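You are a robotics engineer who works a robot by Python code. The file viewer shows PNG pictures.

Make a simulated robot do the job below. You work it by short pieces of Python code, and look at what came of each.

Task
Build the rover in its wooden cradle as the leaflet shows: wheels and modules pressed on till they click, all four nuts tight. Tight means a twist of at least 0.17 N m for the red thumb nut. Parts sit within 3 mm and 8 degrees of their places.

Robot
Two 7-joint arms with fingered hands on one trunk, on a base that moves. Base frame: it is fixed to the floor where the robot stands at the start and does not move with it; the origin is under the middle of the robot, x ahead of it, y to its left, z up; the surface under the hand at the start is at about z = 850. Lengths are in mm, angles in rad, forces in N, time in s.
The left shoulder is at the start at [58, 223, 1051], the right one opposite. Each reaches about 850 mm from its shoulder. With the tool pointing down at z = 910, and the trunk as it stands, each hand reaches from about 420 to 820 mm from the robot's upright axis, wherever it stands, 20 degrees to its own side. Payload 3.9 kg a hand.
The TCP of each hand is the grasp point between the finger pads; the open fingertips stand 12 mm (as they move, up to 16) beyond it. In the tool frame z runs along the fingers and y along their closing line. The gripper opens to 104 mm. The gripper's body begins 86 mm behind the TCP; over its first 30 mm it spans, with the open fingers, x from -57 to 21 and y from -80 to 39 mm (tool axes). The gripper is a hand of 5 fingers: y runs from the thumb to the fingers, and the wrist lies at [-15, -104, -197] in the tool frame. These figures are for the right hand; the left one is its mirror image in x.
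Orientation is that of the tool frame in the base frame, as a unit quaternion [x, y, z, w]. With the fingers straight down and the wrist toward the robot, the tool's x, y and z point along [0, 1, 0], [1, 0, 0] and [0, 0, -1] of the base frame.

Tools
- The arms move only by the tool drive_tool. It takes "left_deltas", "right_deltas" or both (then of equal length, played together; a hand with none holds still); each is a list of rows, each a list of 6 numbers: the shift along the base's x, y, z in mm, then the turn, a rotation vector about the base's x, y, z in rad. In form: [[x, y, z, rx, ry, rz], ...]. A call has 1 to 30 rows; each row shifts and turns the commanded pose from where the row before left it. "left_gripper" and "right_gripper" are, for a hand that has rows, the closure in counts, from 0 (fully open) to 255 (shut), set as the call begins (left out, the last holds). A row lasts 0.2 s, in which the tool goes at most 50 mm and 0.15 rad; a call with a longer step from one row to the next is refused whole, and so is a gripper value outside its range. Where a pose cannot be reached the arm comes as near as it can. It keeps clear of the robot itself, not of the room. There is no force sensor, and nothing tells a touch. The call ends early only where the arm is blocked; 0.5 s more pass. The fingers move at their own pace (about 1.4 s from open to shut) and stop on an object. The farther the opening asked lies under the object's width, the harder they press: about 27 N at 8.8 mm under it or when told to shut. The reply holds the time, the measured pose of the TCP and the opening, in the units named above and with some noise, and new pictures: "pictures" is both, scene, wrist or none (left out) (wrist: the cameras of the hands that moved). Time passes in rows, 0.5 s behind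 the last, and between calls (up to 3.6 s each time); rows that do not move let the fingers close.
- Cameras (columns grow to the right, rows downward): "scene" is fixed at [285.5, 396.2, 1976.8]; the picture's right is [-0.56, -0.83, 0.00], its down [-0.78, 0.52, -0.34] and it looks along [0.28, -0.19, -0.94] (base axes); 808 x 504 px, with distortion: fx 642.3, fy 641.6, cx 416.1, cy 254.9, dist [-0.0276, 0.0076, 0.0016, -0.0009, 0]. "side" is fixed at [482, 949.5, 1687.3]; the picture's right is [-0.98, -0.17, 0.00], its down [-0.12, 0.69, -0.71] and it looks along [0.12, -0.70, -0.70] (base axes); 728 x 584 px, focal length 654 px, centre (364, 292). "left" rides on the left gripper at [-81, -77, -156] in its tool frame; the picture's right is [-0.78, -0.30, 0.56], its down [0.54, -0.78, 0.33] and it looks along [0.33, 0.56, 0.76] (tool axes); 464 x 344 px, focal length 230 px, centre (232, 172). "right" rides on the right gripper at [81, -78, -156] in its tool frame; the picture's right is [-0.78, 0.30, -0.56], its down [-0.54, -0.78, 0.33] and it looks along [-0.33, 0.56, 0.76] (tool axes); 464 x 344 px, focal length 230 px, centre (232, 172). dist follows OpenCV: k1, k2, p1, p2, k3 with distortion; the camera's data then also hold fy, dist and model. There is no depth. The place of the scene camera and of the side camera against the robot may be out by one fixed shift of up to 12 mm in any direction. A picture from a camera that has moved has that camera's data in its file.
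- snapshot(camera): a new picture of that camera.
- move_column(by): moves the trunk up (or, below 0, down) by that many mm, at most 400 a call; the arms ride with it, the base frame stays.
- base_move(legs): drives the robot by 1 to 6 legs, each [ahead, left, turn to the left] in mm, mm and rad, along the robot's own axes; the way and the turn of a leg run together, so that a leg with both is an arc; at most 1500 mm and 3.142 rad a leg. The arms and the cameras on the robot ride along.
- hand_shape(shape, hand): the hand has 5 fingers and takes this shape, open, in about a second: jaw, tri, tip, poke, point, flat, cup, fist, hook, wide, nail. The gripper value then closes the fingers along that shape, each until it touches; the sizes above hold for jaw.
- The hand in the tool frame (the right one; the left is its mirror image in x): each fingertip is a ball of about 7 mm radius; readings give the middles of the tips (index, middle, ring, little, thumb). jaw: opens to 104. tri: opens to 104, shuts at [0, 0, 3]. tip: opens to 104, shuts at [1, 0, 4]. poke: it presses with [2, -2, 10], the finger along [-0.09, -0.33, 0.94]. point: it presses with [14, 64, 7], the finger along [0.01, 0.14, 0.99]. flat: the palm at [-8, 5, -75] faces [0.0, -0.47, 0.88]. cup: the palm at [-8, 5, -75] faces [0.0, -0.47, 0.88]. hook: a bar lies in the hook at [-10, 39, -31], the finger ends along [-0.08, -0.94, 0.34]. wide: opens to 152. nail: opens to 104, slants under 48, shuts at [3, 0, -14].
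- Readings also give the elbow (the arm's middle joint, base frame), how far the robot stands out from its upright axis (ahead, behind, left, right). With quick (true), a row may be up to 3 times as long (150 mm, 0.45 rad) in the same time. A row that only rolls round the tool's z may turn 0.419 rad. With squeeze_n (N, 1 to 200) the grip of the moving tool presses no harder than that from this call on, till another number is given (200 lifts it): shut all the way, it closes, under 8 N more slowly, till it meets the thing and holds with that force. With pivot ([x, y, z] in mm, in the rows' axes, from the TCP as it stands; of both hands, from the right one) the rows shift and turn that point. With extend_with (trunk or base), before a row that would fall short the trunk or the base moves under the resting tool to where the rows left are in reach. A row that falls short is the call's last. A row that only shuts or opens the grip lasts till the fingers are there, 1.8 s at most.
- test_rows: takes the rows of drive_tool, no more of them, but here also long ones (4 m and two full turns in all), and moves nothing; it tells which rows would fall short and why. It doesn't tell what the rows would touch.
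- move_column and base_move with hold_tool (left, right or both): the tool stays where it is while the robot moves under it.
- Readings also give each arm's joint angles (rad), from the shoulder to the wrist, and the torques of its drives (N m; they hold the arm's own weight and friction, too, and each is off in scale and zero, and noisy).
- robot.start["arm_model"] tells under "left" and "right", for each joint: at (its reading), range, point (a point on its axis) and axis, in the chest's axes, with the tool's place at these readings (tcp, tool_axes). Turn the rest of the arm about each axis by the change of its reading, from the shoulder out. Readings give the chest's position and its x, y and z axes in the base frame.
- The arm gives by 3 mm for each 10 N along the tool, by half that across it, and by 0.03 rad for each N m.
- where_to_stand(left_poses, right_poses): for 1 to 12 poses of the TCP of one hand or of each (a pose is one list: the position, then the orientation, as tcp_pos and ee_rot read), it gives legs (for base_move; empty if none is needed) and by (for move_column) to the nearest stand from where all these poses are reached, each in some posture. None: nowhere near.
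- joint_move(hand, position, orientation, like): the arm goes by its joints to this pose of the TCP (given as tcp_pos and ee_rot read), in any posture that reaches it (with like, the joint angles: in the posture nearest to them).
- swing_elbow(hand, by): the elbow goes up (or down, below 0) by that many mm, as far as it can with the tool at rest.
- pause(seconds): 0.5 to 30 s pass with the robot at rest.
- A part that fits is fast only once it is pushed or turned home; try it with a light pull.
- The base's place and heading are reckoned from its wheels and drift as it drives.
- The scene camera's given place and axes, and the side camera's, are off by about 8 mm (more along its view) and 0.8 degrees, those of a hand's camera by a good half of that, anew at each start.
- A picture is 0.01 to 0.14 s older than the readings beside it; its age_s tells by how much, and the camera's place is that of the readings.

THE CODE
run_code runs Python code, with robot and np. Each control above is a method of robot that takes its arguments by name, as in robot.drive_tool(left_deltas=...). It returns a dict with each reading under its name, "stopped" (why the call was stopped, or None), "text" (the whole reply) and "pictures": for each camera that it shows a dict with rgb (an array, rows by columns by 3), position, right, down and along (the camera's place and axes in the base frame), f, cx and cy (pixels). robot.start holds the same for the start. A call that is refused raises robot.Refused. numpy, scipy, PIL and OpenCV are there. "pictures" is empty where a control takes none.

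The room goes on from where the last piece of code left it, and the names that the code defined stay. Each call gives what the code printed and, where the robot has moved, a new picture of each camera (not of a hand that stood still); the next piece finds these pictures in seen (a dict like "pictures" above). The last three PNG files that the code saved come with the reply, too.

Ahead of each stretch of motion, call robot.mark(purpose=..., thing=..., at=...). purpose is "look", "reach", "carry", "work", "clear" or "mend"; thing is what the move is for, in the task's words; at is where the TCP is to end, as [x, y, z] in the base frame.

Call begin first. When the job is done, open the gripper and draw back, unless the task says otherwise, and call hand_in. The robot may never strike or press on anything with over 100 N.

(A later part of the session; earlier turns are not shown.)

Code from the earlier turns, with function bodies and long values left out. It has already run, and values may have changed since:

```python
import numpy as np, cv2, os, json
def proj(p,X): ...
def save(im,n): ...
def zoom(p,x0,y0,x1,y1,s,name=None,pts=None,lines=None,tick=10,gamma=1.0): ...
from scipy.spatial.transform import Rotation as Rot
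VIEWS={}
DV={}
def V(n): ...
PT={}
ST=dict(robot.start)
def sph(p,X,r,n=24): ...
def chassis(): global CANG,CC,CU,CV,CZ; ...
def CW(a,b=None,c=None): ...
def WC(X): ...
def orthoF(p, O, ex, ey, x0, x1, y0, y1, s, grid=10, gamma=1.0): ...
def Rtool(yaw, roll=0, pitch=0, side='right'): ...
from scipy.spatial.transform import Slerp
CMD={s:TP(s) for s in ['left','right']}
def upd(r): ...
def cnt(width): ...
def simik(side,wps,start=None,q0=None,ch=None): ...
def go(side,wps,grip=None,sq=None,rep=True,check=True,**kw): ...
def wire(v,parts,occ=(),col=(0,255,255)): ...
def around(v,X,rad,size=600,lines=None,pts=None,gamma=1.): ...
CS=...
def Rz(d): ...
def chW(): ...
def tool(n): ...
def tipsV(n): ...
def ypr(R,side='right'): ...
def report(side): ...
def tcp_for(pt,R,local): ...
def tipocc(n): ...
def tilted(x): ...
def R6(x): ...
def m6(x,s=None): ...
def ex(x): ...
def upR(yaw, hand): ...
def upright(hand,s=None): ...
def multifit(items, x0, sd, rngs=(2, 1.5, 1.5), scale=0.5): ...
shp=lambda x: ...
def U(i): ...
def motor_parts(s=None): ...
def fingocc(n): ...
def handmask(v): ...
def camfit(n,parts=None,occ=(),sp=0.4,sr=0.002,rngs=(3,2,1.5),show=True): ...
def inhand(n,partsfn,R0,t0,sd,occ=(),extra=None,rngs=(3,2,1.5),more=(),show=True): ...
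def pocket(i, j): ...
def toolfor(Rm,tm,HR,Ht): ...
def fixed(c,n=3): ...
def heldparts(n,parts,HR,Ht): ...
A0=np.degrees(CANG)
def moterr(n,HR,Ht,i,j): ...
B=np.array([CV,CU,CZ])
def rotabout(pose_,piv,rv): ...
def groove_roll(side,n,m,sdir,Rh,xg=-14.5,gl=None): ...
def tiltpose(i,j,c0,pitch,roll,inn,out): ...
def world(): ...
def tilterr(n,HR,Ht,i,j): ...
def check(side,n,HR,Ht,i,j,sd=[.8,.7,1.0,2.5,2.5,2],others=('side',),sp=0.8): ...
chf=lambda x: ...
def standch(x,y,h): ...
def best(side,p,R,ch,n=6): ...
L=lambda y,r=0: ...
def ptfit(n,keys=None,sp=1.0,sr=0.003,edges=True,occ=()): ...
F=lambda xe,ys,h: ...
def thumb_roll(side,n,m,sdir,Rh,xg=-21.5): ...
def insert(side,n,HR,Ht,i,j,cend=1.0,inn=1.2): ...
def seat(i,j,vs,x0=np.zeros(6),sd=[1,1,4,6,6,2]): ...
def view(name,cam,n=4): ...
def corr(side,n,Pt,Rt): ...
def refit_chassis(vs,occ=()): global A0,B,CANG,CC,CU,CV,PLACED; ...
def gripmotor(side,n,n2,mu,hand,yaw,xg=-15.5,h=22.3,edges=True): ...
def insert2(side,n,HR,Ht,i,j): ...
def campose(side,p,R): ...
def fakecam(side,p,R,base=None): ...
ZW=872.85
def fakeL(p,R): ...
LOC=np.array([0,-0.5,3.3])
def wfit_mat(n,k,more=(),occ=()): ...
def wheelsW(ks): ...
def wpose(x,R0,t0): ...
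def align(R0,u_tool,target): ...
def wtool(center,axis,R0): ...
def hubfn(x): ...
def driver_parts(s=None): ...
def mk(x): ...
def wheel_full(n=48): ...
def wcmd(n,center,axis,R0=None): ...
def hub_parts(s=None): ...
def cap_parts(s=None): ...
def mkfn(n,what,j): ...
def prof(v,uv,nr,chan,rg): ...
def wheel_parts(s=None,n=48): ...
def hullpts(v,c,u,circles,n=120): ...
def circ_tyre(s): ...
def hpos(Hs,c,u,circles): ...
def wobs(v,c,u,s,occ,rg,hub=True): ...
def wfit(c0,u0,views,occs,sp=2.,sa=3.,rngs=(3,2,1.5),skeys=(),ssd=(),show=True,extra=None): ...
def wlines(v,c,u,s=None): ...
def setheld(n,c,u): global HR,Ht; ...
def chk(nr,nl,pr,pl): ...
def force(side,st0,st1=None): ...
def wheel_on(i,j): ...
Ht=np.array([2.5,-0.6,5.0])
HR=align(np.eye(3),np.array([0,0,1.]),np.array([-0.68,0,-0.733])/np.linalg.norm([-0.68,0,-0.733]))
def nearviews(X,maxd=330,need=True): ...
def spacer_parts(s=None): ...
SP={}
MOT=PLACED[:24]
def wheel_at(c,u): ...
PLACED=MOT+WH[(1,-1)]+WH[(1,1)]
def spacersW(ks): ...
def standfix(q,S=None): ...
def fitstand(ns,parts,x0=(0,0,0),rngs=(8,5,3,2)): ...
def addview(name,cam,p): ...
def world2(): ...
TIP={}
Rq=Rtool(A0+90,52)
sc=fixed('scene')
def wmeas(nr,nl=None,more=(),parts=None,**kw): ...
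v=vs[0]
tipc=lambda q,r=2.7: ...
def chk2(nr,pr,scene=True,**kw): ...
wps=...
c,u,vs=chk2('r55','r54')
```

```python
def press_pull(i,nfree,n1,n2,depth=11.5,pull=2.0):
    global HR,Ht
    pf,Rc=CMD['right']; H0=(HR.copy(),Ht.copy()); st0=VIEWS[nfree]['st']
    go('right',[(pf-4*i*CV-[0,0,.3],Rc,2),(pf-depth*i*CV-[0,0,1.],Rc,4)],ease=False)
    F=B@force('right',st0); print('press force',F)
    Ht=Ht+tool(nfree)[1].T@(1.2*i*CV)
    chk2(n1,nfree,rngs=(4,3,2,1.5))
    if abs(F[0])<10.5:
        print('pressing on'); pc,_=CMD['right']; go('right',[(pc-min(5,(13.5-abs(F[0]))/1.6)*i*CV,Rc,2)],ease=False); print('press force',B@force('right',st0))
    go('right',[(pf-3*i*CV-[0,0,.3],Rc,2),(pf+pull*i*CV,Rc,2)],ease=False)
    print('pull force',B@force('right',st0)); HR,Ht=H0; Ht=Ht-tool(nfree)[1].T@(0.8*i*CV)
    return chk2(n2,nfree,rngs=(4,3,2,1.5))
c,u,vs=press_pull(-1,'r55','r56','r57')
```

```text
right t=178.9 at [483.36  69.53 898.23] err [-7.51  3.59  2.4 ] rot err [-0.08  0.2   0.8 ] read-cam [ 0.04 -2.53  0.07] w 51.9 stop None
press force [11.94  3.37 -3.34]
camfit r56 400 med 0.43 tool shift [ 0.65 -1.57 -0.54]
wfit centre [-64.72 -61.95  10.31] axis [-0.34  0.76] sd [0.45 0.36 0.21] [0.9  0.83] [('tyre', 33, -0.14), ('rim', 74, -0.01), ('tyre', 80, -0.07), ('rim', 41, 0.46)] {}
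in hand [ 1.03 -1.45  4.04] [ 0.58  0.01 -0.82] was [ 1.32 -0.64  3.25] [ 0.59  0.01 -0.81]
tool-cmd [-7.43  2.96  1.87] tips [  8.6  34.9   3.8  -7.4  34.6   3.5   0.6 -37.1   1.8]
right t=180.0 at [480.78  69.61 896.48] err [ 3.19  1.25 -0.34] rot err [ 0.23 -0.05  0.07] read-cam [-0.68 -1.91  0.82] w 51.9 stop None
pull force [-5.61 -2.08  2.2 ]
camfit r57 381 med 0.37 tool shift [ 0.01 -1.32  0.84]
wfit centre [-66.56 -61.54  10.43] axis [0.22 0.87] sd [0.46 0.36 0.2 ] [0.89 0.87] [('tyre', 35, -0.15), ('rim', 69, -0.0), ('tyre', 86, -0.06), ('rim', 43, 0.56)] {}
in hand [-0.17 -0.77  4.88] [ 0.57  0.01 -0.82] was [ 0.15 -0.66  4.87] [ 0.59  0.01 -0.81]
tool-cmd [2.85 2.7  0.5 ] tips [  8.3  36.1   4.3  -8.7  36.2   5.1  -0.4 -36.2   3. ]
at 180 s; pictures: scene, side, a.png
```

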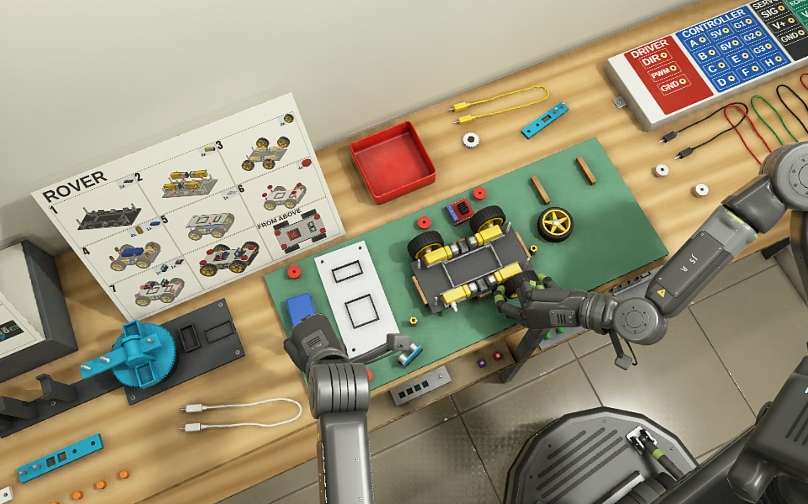

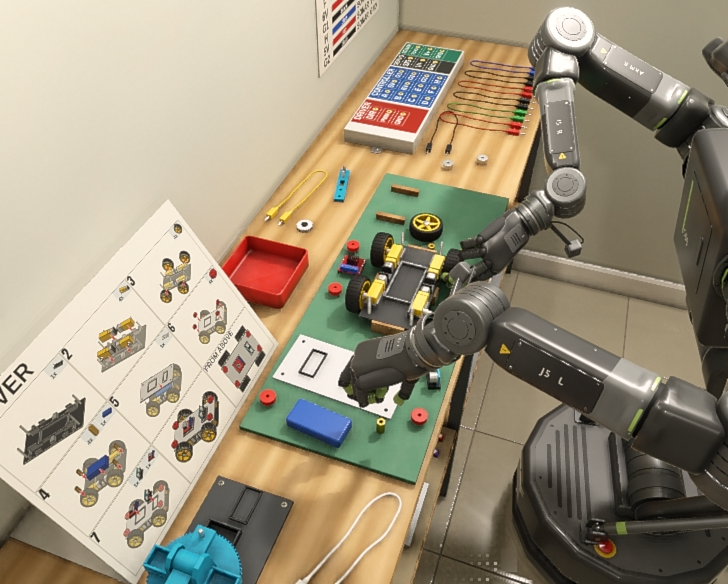

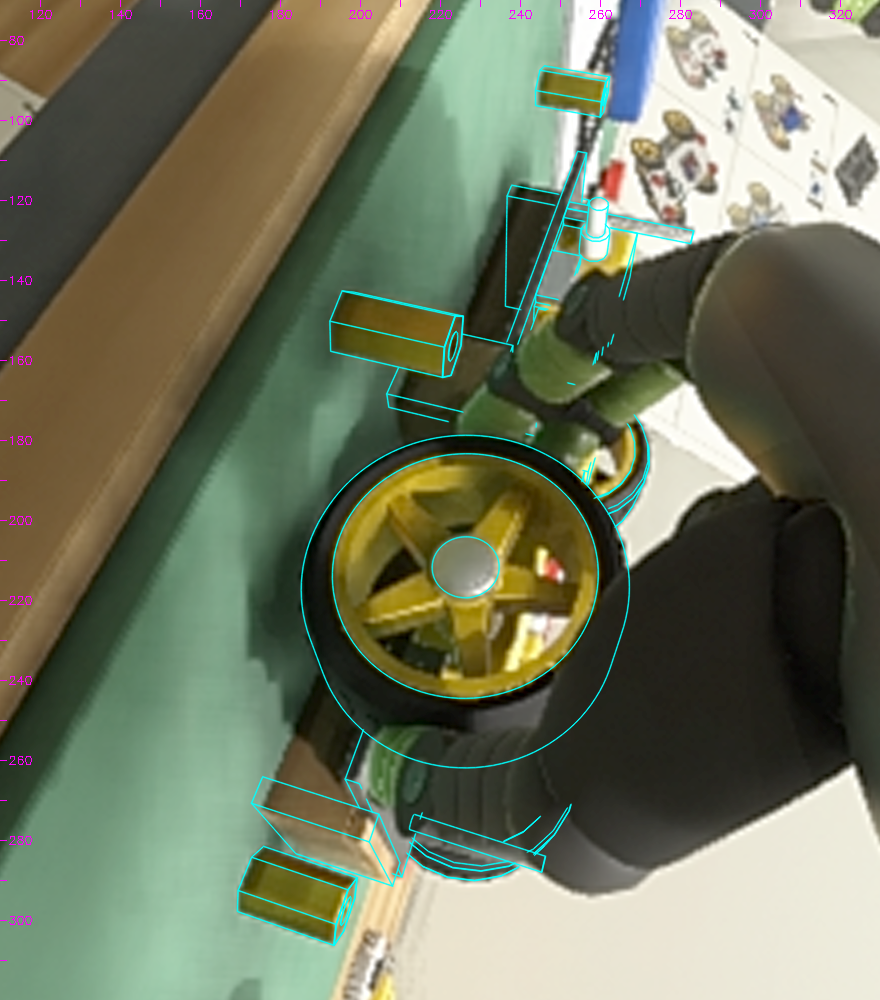

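```python
pc,Rc=CMD['right']; p0=pc+4*CV
robot.mark(purpose='clear',thing='wheel',at=(p0+[0,0,50]).round().tolist())
go('right',[(p0,Rc,1)],rep=False)
go('right',[(p0+[0,0,1.5],Rc,2.5),(p0-3*CV+[0,0,16],Rc,1.2),(p0-10*CV+[0,0,50],Rc,1.2)],grip=cnt(84),ease=False,rep=False)
Rg=Rtool(25,-38); pg=tcp_for([*PT['w2'][:2],ZW+1.2],Rg,LOC); off=VIEWS['r52']['cmd'][0]-tool('r52')[0]
pc,Rc=CMD['right']; sl=Slerp([0,1],Rot.from_matrix([Rc,Rg]))
wr=[(np.array([495,0,968.]),sl(0.5).as_matrix()),(pg+off+[0,0,60],Rg),(pg+off+[0,0,32],Rg,1.5)]
robot.mark(purpose='reach',thing='wheel',at=pg.round().tolist())
go('right',wr)
sc=fixed('scene'); sd_=fixed('side')
def refresh_chassis(vs,occ=()):
    global PLACED,MOT
    others=PLACED[24:]; PLACED=PLACED[:24]; C0,a0=CC.copy(),A0
    refit_chassis(vs,occ=list(occ)+others); D=Rz(A0-a0)
    PLACED=PLACED+[p.tf(D,CC-D@C0) for p in others]
PLACED=PLACED+wheel_at(CW(-66.5,-61.7,9.6),-CV*0.995-0.1*CZ)
refresh_chassis([sc])
v=view('r58','right'); DV['r58']=DV['r52'].copy(); v=camfit('r58',parts=world2(),occ=fingocc('r58'),sp=1.2,sr=0.003)
print(tool('r58')[0]-pg,tipsV('r58'))
save(zoom(v,0,0,464,344,2.5,lines=wire(v,world2())),'a.png')
```

```text
right t=186.9 at [547.52 -63.55 910.13] err [0.45 1.71 0.25] rot err [ 0.24 -0.07 -0.03] read-cam [-1.92  0.05 -0.03] w 84.3 stop None
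fit [-0.17 -0.07  0.2 ] sd [0.12 0.15 0.13] [(519, 0.23)]
chassis [561.09 117.62 884.16] -10.136477062297072
camfit r58 1758 med 0.36 tool shift [-1.06  0.1  -1.19]
[-0.12  1.37 32.29] [[ 588.81  -31.96  911.6 ]
 [ 593.19  -44.81  900.29]
 [ 563.23 -112.82  936.36]
 [ 567.82 -125.21  935.12]
 [ 500.97  -80.16  906.24]]
at 187 s; pictures: scene, right, side, a.png
```

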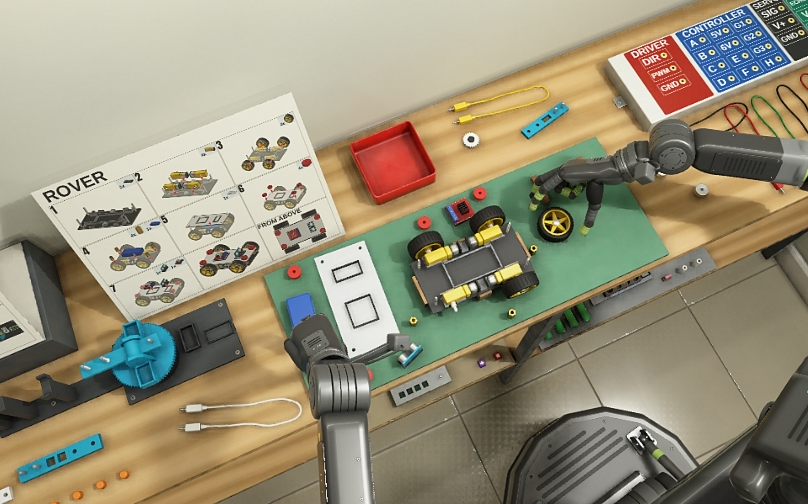

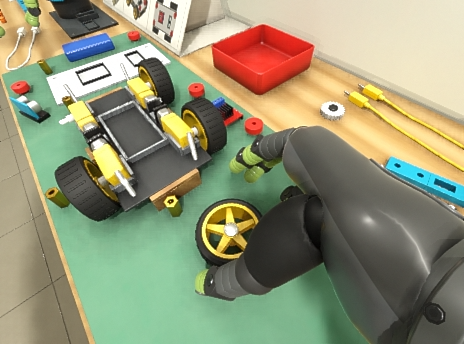

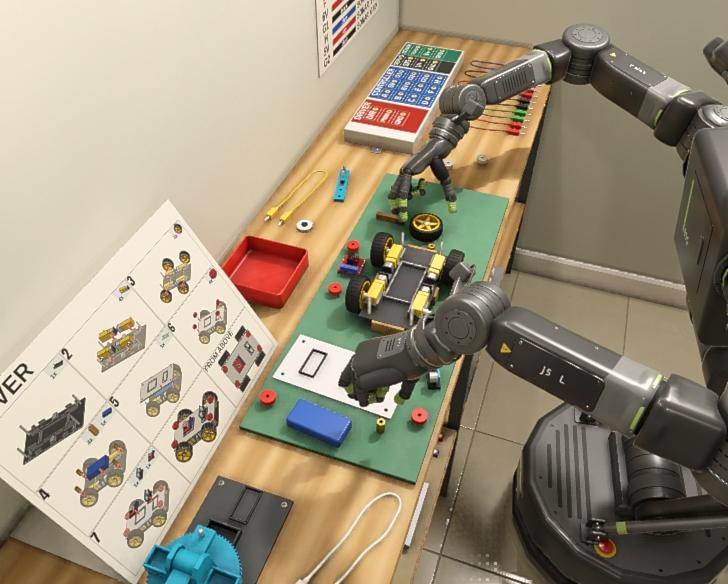

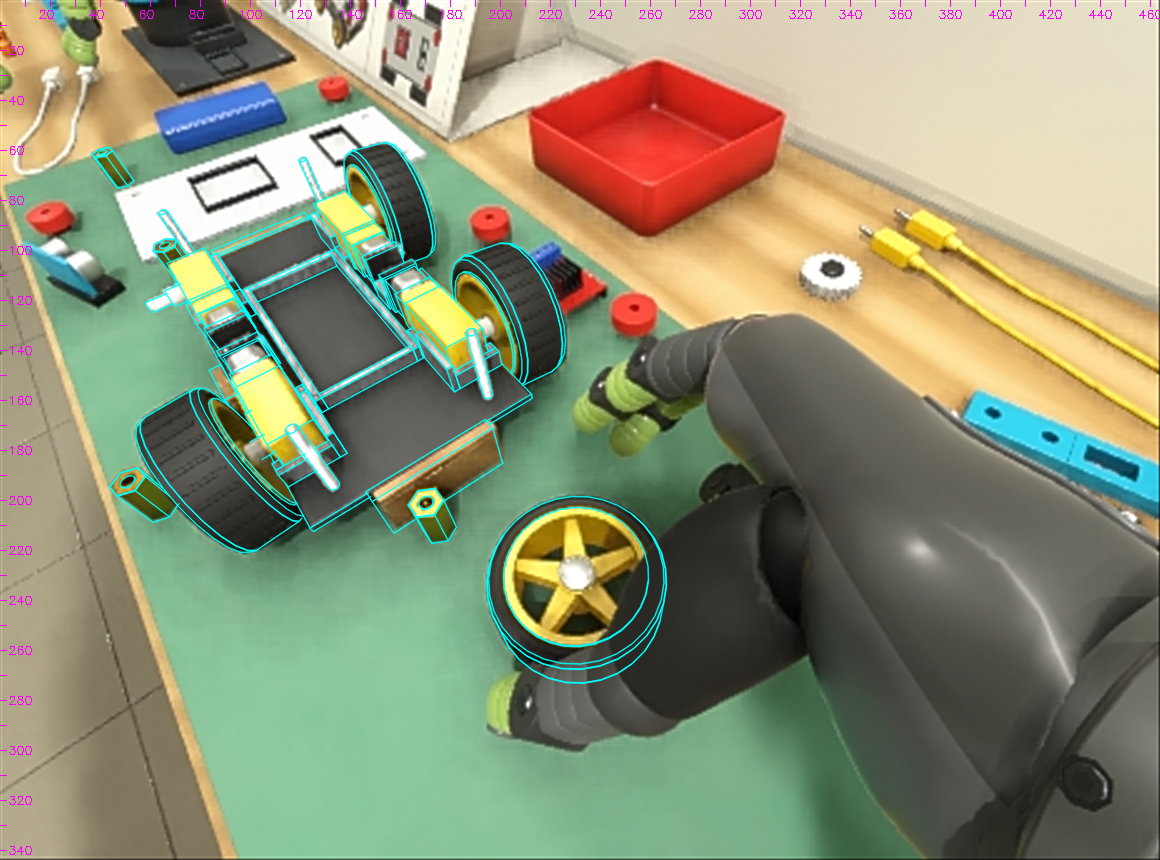

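```python
p1,R1=corr('right','r58',pg,Rg)
go('right',[(p1,R1,3)])
go('right',[(p1,R1,1)],grip=255,sq=25)
v=view('r59','right'); DV['r59']=DV['r58'].copy(); LOOSEW=[]
v=camfit('r59',parts=world2(),occ=fingocc('r59')+wheelsW(['w2']),sp=1.2,sr=0.003)
c,u,_=wfit(np.r_[PT['w2'][:2],ZW],CZ,[v,fixed('scene')],[fingocc('r59')]*2); print(c,u); setheld('r59',c,u); print(Ht,HR[:,2],ST['right_fingertips'])
assert u[2]>0.995 and 48<ST['right_width']<64
Rq=Rtool(A0+90,53); ph,Rh=wcmd('r59',CW(-82,61.2,22),-CV,Rq)
pc,Rc=CMD['right']
robot.mark(purpose='carry',thing='wheel',at=wtool(CW(-68,61.2,11),-CV,Rq)[0].round().tolist())
sl=Slerp([0,1],Rot.from_matrix([Rc,Rh]))
wps=[(pc+[0,0,12],Rc,1.5),(pc+[-2,2,50],Rc,1.2),(np.array([505,20,982.]),sl(0.4).as_matrix()),(np.array([482,135,978.]),sl(0.85).as_matrix()),(ph+[0,0,28]-2*CV,Rh),(ph,Rh,2)]
simik('right',wps)
go('right',wps)
c,u,vs=chk2('r60','r53',rngs=(4,3,2,1.5))
PLm=PLACED; m=seat(-1,1,[V('r58'),V('r59'),fixed('scene')]); print('tip',WC(m[-1].v[12:].mean(0)))
```

```text
right t=188.2 at [547.33 -63.81 879.41] err [0.14 2.81 1.82] rot err [ 0.23 -0.4  -0.48] read-cam [-1.13 -2.29 -1.41] w 84.3 stop None
right t=189.8 at [547.49 -65.4  879.43] err [0.31 1.22 1.84] rot err [ 0.16 -0.41 -0.44] read-cam [-0.89 -1.8   0.57] w 58.8 stop None
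camfit r59 1739 med 0.37 tool shift [-1.14 -0.29 -1.55]
wfit centre [  15.15 -178.16  -10.94] axis [ 0.37 57.29] sd [0.14 0.19 0.31] [0.62 0.67] [('tyre', 57, -0.02), ('rim', 82, -0.02), ('tyre', 86, -0.01), ('rim', 122, -0.13)] {}
[544.65 -60.43 873.22] [-0.01  0.01  1.  ]
[-0.09 -0.78  5.83] [ 0.62  0.   -0.78] [[8.7, 37.4, 3.5], [-8.6, 35.9, 3.9], [-25.0, -7.4, -56.1], [-35.7, -7.8, -63.3], [0.1, -37.6, 3.3]]
[547. -67. 890.] q [ 1.86  0.83 -1.81  1.62  2.12 -0.62  0.29] err 0.0 0.000 elbow [ 279. -424. 1080.] wrist [ 509. -231. 1037.]
[545. -65. 928.] q [ 1.93  0.84 -1.8   1.63  2.13 -0.68  0.34] err 0.0 0.000 elbow [ 277. -424. 1098.] wrist [ 507. -229. 1075.]
[505.  20. 982.] q [ 2.28  0.6  -1.94  1.88  1.6  -0.64  0.59] err 0.0 0.000 elbow [ 289. -364. 1196.] wrist [ 425.  -96. 1156.]
[482. 135. 978.] q [ 2.4   0.14 -1.98  1.93  0.99 -0.8   0.77] err 0.0 0.000 elbow [ 308. -221. 1251.] wrist [ 339.   56. 1130.]
[485. 191. 937.] q [ 2.33 -0.1  -2.03  1.83  0.77 -0.88  0.79] err 0.0 0.000 elbow [ 320. -144. 1229.] wrist [ 323.  116. 1072.]
[487. 191. 909.] q [ 2.26 -0.12 -2.06  1.83  0.69 -0.9   0.84] err 0.1 0.000 elbow [ 330. -138. 1210.] wrist [ 325.  115. 1044.]
right t=194.5 at [488.1  190.78 910.21] err [0.98 0.24 0.79] rot err [ 0.5  -0.01  0.21] read-cam [-0.7  -0.78 -0.91] w 51.7 stop None
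camfit r60 470 med 0.4 tool shift [-0.57 -1.78 -0.6 ]
wfit centre [-79.76  59.63  20.96] axis [0.13 2.46] sd [0.56 0.37 0.24] [0.83 1.06] [('tyre', 47, -0.1), ('rim', 64, 0.01), ('tyre', 49, -0.13), ('rim', 33, 0.37)] {}
in hand [-0.11  0.15  7.37] [ 0.59 -0.   -0.81] was [-0.09 -0.78  5.83] [ 0.62  0.   -0.78]
tool-cmd [0.05 0.72 0.19] tips [  8.   36.7   4.3  -8.4  34.7   4.5   1.4 -35.6   2.7]
fit [-0.29  0.35 -0.61  0.71  2.48 -0.16] sd [0.24 0.37 0.28 0.36 0.83 0.46] [(107, 0.27), (120, 0.34), (66, 0.25)]
tip [-66.69  61.46  11.68]
at 194 s; pictures: scene, right, side, a.png
```

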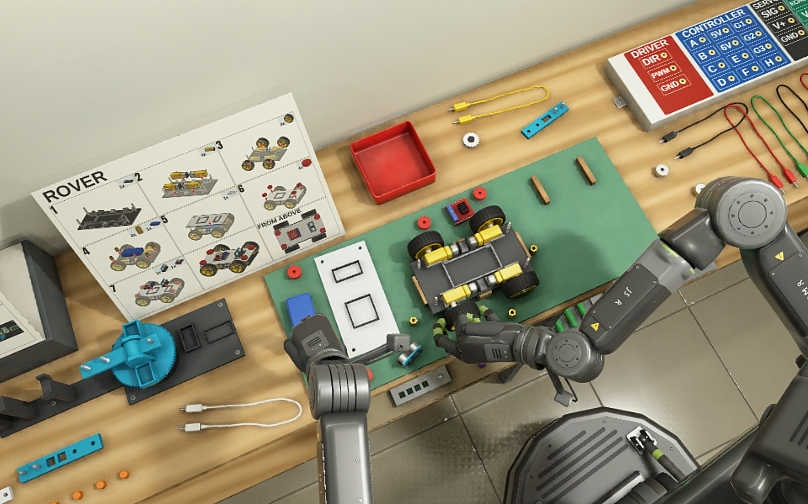

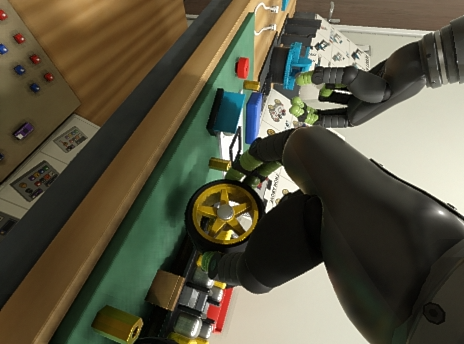

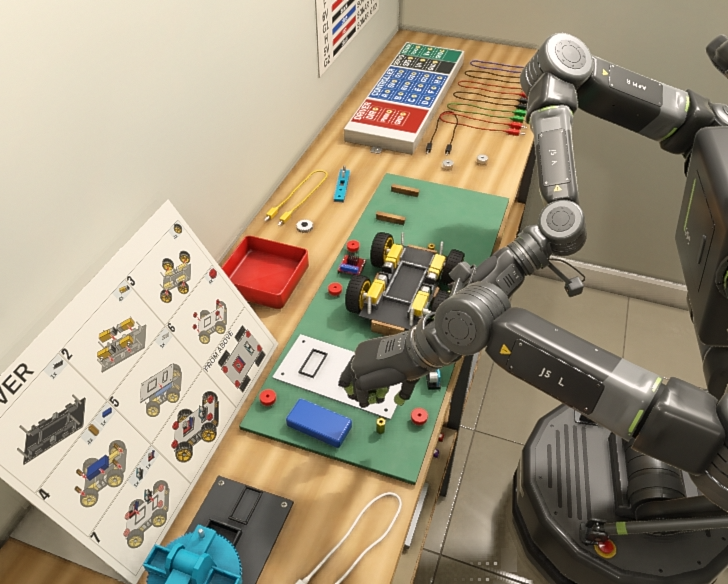

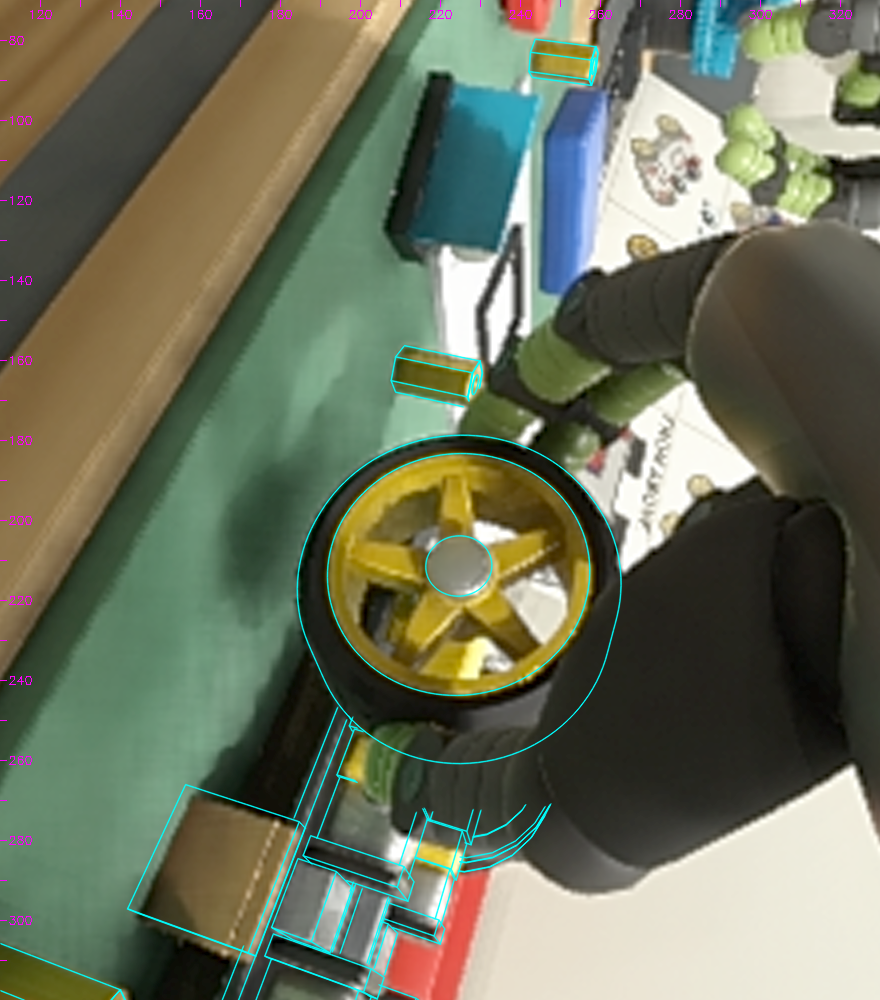

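```python
wps=[(*wcmd('r60',CW(-79.7,61.3,13),-CV),1.5),(*wcmd('r60',CW(-78.8,61.3,10.7),-CV),1.2)]
go('right',wps,ease=False)
c,u,vs=chk2('r61','r60')
```

```text
right t=196.1 at [487.92 192.5  898.63] err [-0.25  0.45 -0.27] rot err [0.31 0.08 0.08] read-cam [0.88 0.3  0.37] w 51.4 stop None
camfit r61 307 med 0.39 tool shift [ 0.69 -0.8   0.59]
wfit centre [-78.99  62.2   10.76] axis [0.41 1.72] sd [0.46 0.29 0.22] [0.73 0.84] [('tyre', 46, -0.05), ('rim', 77, 0.0), ('tyre', 76, -0.09), ('rim', 35, 0.38)] {}
in hand [-0.05 -0.09  7.41] [ 0.56  0.   -0.83] was [-0.11  0.15  7.37] [ 0.59 -0.   -0.81]
tool-cmd [-0.14  1.89  0.33] tips [  8.   36.7   4.3  -8.4  34.7   4.5  -0.6 -36.8   2.8]
at 196 s; pictures: scene, right, side, a.png
```

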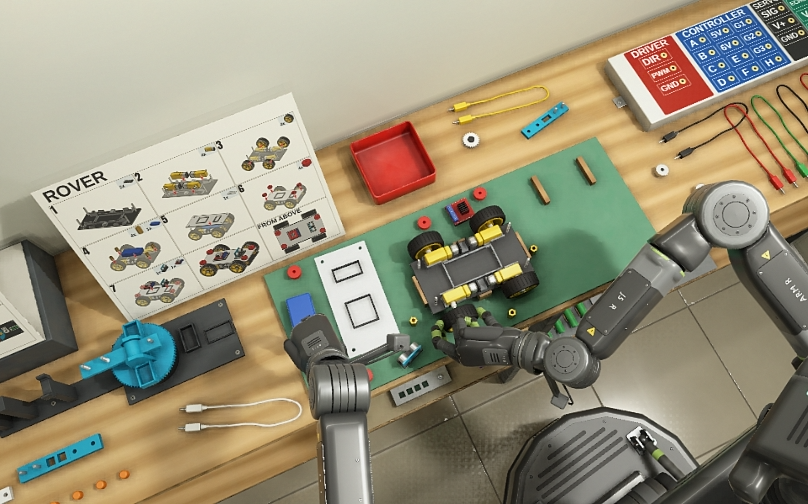

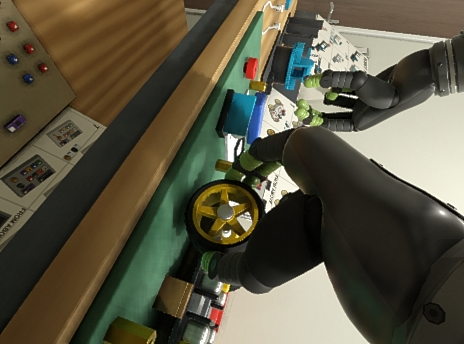

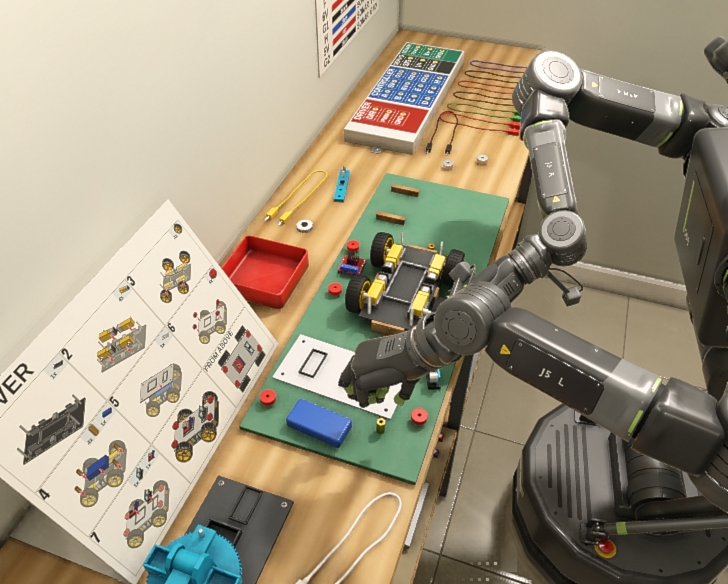

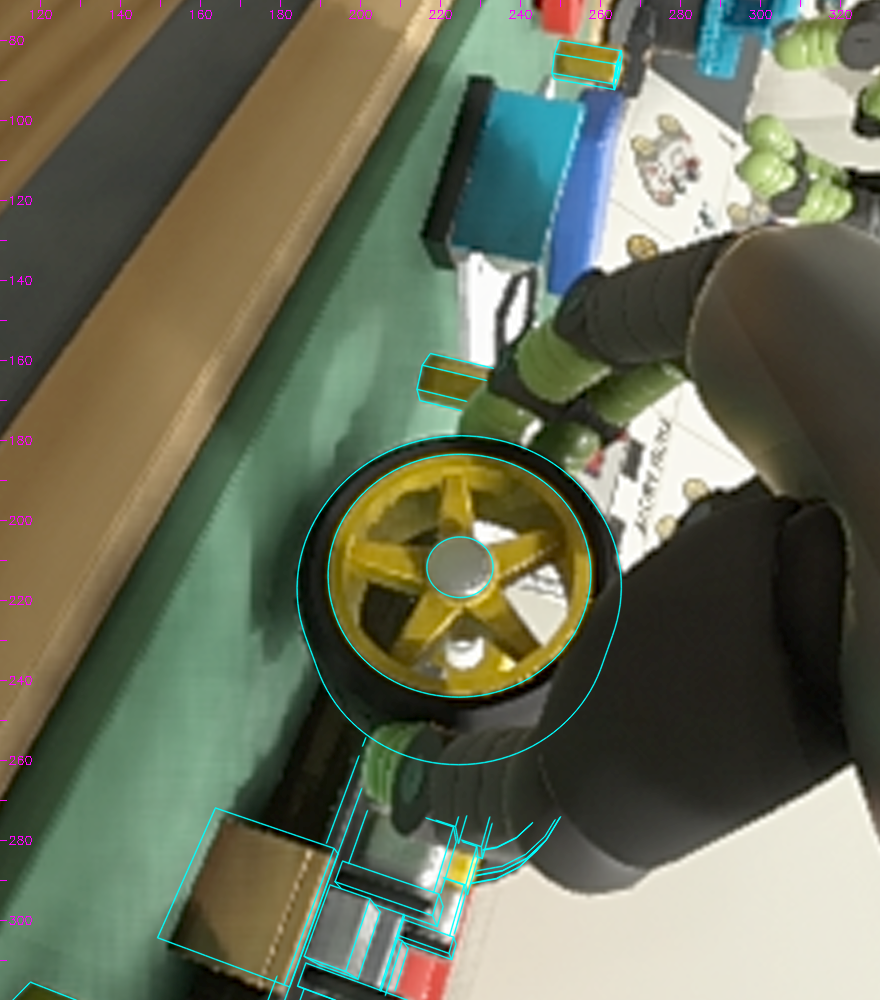

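```python
robot.mark(purpose='work',thing='wheel',at=wtool(CW(-66,61.4,11),-CV,Rq)[0].round().tolist())
wps=[(*wcmd('r61',CW(-78,61.5,10.8),-CV),1),(*wcmd('r61',CW(-75,61.5,10.8),-CV),1.5),(*wcmd('r61',CW(-68.5,61.5,10.8),-CV),3)]
go('right',wps,ease=False)
c,u,vs=chk2('r62','r61'); F=B@force('right',VIEWS['r61']['st']); print(F)
if abs(F[0])<2.5 and WC(c)[0]>-70.5:
    c,u,vs=press_pull(-1,'r62','r63','r64',pull=1.5)
```

```text
right t=197.8 at [497.99 189.91 897.92] err [-0.25  0.43 -0.83] rot err [0.12 0.27 0.11] read-cam [-0.29 -1.31 -0.12] w 51.3 stop None
camfit r62 341 med 0.39 tool shift [-0.42 -1.4   0.61]
wfit centre [-68.81  61.03  10.45] axis [-0.78  0.07] sd [0.38 0.28 0.18] [0.73 0.76] [('tyre', 39, -0.12), ('rim', 78, 0.0), ('tyre', 78, -0.12), ('rim', 63, 0.1)] {}
in hand [-0.61  0.21  7.84] [ 0.56 -0.01 -0.83] was [-0.05 -0.09  7.41] [ 0.56  0.   -0.83]
tool-cmd [-1.12  1.11 -0.22] tips [  8.   36.7   4.3  -8.4  34.7   4.5  -0.6 -36.8   2.8]
[ 1.69  1.3  -0.87]
right t=199.2 at [502.51 189.97 897.05] err [-7.05  2.51 -0.7 ] rot err [-0.08  0.39  0.27] read-cam [-0.11 -0.57  1.55] w 51.7 stop None
press force [ 8.96  1.24 -2.33]
camfit r63 334 med 0.49 tool shift [ 0.06 -1.07  1.64]
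wfit centre [-65.12  61.69  10.36] axis [-0.1   1.33] sd [0.41 0.31 0.19] [0.8  0.89] [('tyre', 42, -0.03), ('rim', 66, -0.01), ('tyre', 86, -0.08), ('rim', 37, 0.25)] {}
in hand [ 0.24 -0.39  7.03] [ 0.55  0.01 -0.84] was [0.07 0.22 6.85] [ 0.56 -0.01 -0.83]
tool-cmd [-7.77  2.38  0.94] tips [  7.4  34.9   4.3  -7.8  34.9   3.9   1.1 -36.6   3. ]
pressing on
right t=199.9 at [503.04 191.64 899.52] err [-9.32  4.67  1.77] rot err [0.03 0.62 0.37] read-cam [-0.64 -1.54  0.38] w 51.7 stop None
press force [13.58  3.75 -2.52]
right t=201.0 at [500.12 190.64 898.45] err [ 3.36  0.9  -0.3 ] rot err [0.12 0.23 0.09] read-cam [-1.82 -1.04 -0.95] w 51.7 stop None
pull force [-4.23 -1.04  1.4 ]
camfit r64 341 med 0.37 tool shift [-1.08 -2.13  0.47]
wfit centre [-67.26  61.19  10.79] axis [-0.6  0.7] sd [0.43 0.32 0.19] [0.81 0.92] [('tyre', 43, -0.11), ('rim', 68, 0.0), ('tyre', 74, -0.13), ('rim', 56, 0.38)] {}
in hand [-0.62  0.12  7.96] [ 0.55 -0.01 -0.83] was [-1.06  0.21  8.5 ] [ 0.56 -0.01 -0.83]
tool-cmd [1.82 1.38 0.17] tips [  7.5  36.4   3.5  -9.6  34.6   4.    0.3 -36.2   3.2]
at 201 s; pictures: scene, right, side, a.png
```

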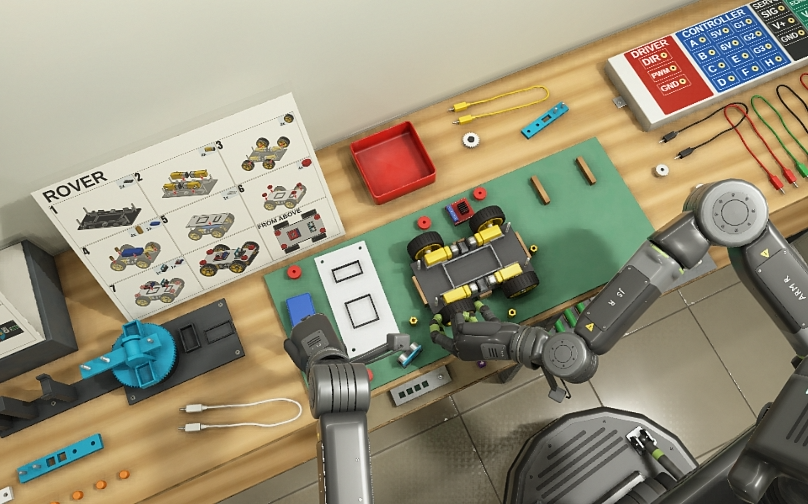

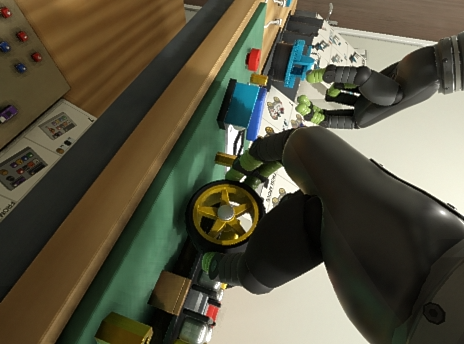

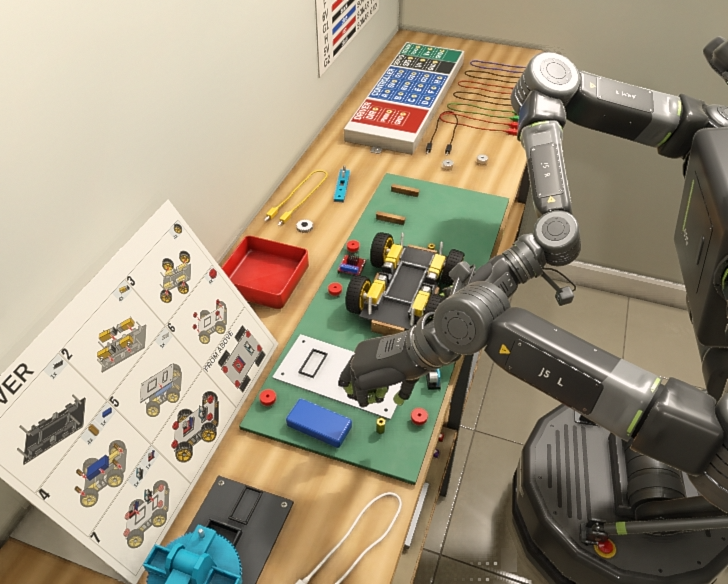

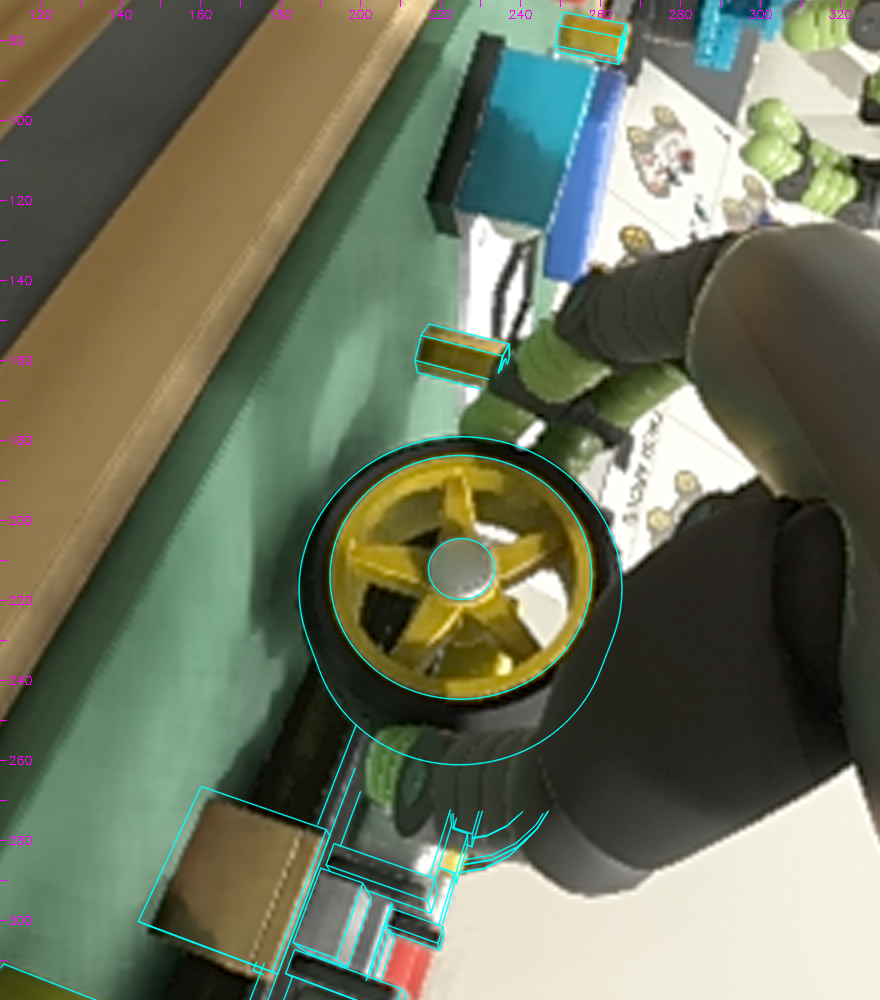

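```python
print(CS)
ims=[]
for n,q in [('r38',(36.7,-87.6)),('r40',(36.7,-87.6)),('r46',(36.7,87.6)),('l46',(-36.7,87.6)),('l38',(-36.7,87.6)),('r52',(-36.7,-87.6))]:
    v=V(n); X=CW(q[0],q[1],34); d=v['position']-X; d[2]=0; d/=np.linalg.norm(d); ex=np.cross(CZ,d)
    ims.append(orthoF(v,CW(q[0],q[1],0),ex,CZ,-7,7,22,46,22,grid=2))
save(np.hstack(ims),'a.png')
```

```text
{'pa': np.float64(51.939325769219124), 'pb': np.float64(99.70633816665246), 'ai': np.float64(29.063022012977388), 'ao': np.float64(48.59124303597488), 'tw': np.float64(3.0539249113154545), 'kb': np.float64(6.541035714327683), 'be': np.float64(73.14824766506341), 'h': np.float64(8.679123984873835), 'ht': np.float64(14.992994691939566), 'ba': np.float64(22.425841905816313), 'bb': np.float64(45.28123621544035), 'sa': np.float64(36.74514272209055), 'sb': np.float64(87.65363366462323), 'sh': np.float64(38.23585037915086), 'b1': np.float64(36.24628591732652), 'b2': np.float64(54.64451215878858), 'b3': np.float64(69.03953561671914), 'b4': np.float64(48.18396246162755), 'sr': np.float64(2.078108162413105), 'hb': np.float64(7.630614410065528)}
at 201 s; pictures: a.png
```

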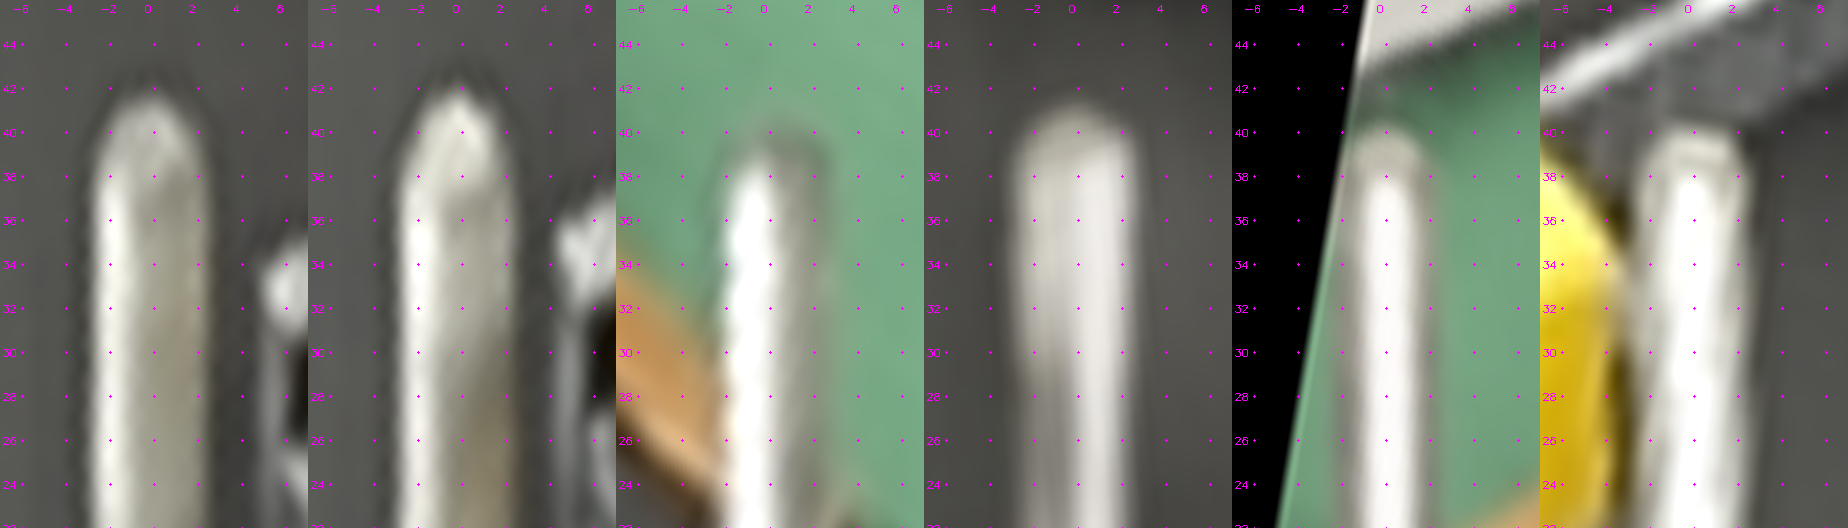

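```python
pc,Rc=CMD['right']; p0=pc+3*CV
robot.mark(purpose='clear',thing='wheel',at=(p0+[0,0,60]).round().tolist())
go('right',[(p0,Rc,1)],rep=False)
go('right',[(p0+[0,0,1.5],Rc,2.5),(p0-3*CV+[0,0,16],Rc,1.2),(p0-14*CV+[0,0,58],Rc,1.3)],grip=cnt(84),ease=False,rep=False)
PLACED=PLACED+wheel_at(CW(-66.5,61.7,9.6),-CV*0.995-0.1*CZ)
robot.mark(purpose='reach',thing='brass spacer',at=[454,108,880])
r=upd(robot.hand_shape(shape='tip',hand='right')); print(r['text'][:300]); print(ST['right_fingertips'],ST['right_width'])
report('right')
sc=fixed('scene'); sd_=fixed('side'); refresh_chassis([sc])
for j in(-1,1): wfit(CW(-66.6,j*61.7,10),-CV-0.08*CZ,[sc,sd_],[chW()+PLACED[:24]]*2,sa=5)
```

```text
time_s: 205.0
left_tcp_pos: [560.6, 404.9, 943.1]
left_ee_rot: [0.717, 0.697, 0.0, 0.001]
left_width: 35.1
left_shape: tri
left_fingertips: [[-9.3, 23.5, 3.8], [9.4, 24.1, 3.6], [24.3, -6.8, -54.8], [36.2, -7.5, -61.3], [0.3, -25.0, 3.5]]
left_joint angles: [2.37, 1.129, -2.122, 1.679, 1.51, -1.002,
[[0.6, 57.9, 2.1], [-9.3, -2.7, -46.0], [-25.1, -6.9, -56.8], [-36.0, -8.2, -62.7], [0.1, -58.9, 0.8]] 91.9
right t=205.0 at [485.59 192.35 954.84] err [-0.35  0.66 -1.91] rot err [0.14 0.33 0.09] read-cam [-0.59 -0.25  1.86] w 91.9 stop None
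fit [-0.24  0.3   0.58] sd [0.12 0.15 0.13] [(473, 0.24)]
chassis [560.91 117.96 884.16] -9.552839228615097
wfit centre [-66.66 -60.76   9.28] axis [ 0.86 -5.6 ] sd [0.38 0.79 1.16] [0.89 0.87] [('tyre', 88, -0.16), ('rim', 90, 0.03), ('tyre', 94, 0.15)] {}
wfit centre [-67.52  61.96  11.17] axis [-4.62  3.03] sd [0.62 0.77 1.45] [1.32 1.5 ] [('tyre', 81, -0.18), ('rim', 10, -1.29), ('tyre', 55, 0.02)] {}
at 209 s; pictures: scene, right, side
```

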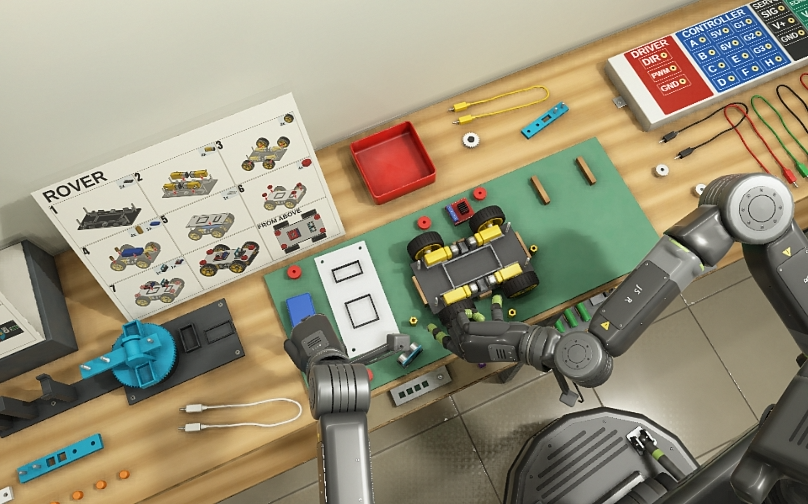

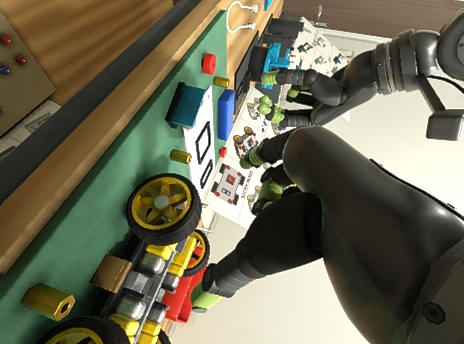

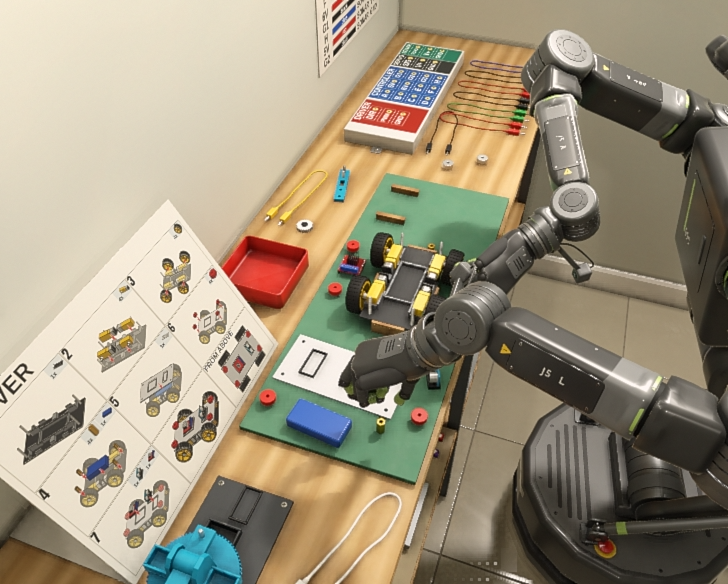

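```python
LT=np.array([0.5,0,3.3])
Rg=Rtool(62,8); pg=tcp_for([*SP['s3'][:2],875.8],Rg,LT); off=np.array([0.3,-1.8,0.3])
pc,Rc=CMD['right']; sl=Slerp([0,1],Rot.from_matrix([Rc,Rg]))
wr=[(np.array([455,130,950.]),sl(0.75).as_matrix()),(pg+off+[0,0,42],Rg),(pg+off+[0,0,22],Rg,1.3)]
simik('right',wr+[(pg,Rg),(CW(-36.7,-87.6,60),Rg),(CW(-36.7,-87.6,35),Rg)])
go('right',wr,grip=cnt(27))
v=view('r65','right'); v=camfit('r65',parts=world2(),occ=fingocc('r65'),sp=1.2,sr=0.003)
print(tool('r65')[0]-pg,tipsV('r65'),ST['right_fingertips'])
T=tipsV('r65')
save(zoom(v,60,0,464,344,2.7,lines=wire(v,world2())+[(sph(v,t,7),(255,0,0)) for t in T]),'a.png')
```

```text
[455. 130. 950.] q [ 2.06  0.24 -1.63  1.86  1.25 -1.05  0.52] err 0.0 0.000 elbow [ 353. -251. 1154.] wrist [ 363.   51. 1138.]
[454. 106. 921.] q [ 1.97  0.33 -1.62  1.84  1.37 -1.01  0.5 ] err 0.0 0.000 elbow [ 353. -281. 1125.] wrist [ 394.   19. 1119.]
[454. 106. 901.] q [ 1.94  0.33 -1.65  1.86  1.32 -0.99  0.53] err 0.0 0.000 elbow [ 356. -281. 1115.] wrist [ 394.   19. 1099.]
[454. 108. 879.] q [ 1.9   0.33 -1.68  1.86  1.26 -0.96  0.55] err 0.0 0.000 elbow [ 358. -279. 1103.] wrist [ 394.   21. 1076.]
[510.  38. 944.] q [ 1.98  0.49 -1.6   1.74  1.54 -1.    0.19] err 0.0 0.000 elbow [ 336. -329. 1124.] wrist [ 450.  -49. 1141.]
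[510.  38. 919.] q [ 1.94  0.49 -1.63  1.75  1.49 -0.96  0.21] err 0.0 0.000 elbow [ 338. -330. 1112.] wrist [ 450.  -49. 1116.]
right t=214.2 at [453.8  105.24 902.65] err [-0.22 -0.55  1.21] rot err [ 0.43 -0.09  0.34] read-cam [-0.2   0.26 -0.35] w 27.5 stop None
camfit r65 585 med 0.37 tool shift [ 0.35 -0.56 -1.95]
[ 0.42 -0.75 21.56] [[460.98 121.79 897.52]
 [454.93 102.45 949.5 ]
 [465.8   92.25 960.33]
 [474.49  85.95 966.72]
 [444.48  89.33 898.71]] [[1.3, 16.4, 3.2], [-9.4, -3.0, -48.0], [-25.1, -6.9, -56.8], [-36.5, -8.4, -61.7], [0.7, -20.0, 1.7]]
at 214 s; pictures: scene, right, side, a.png
```

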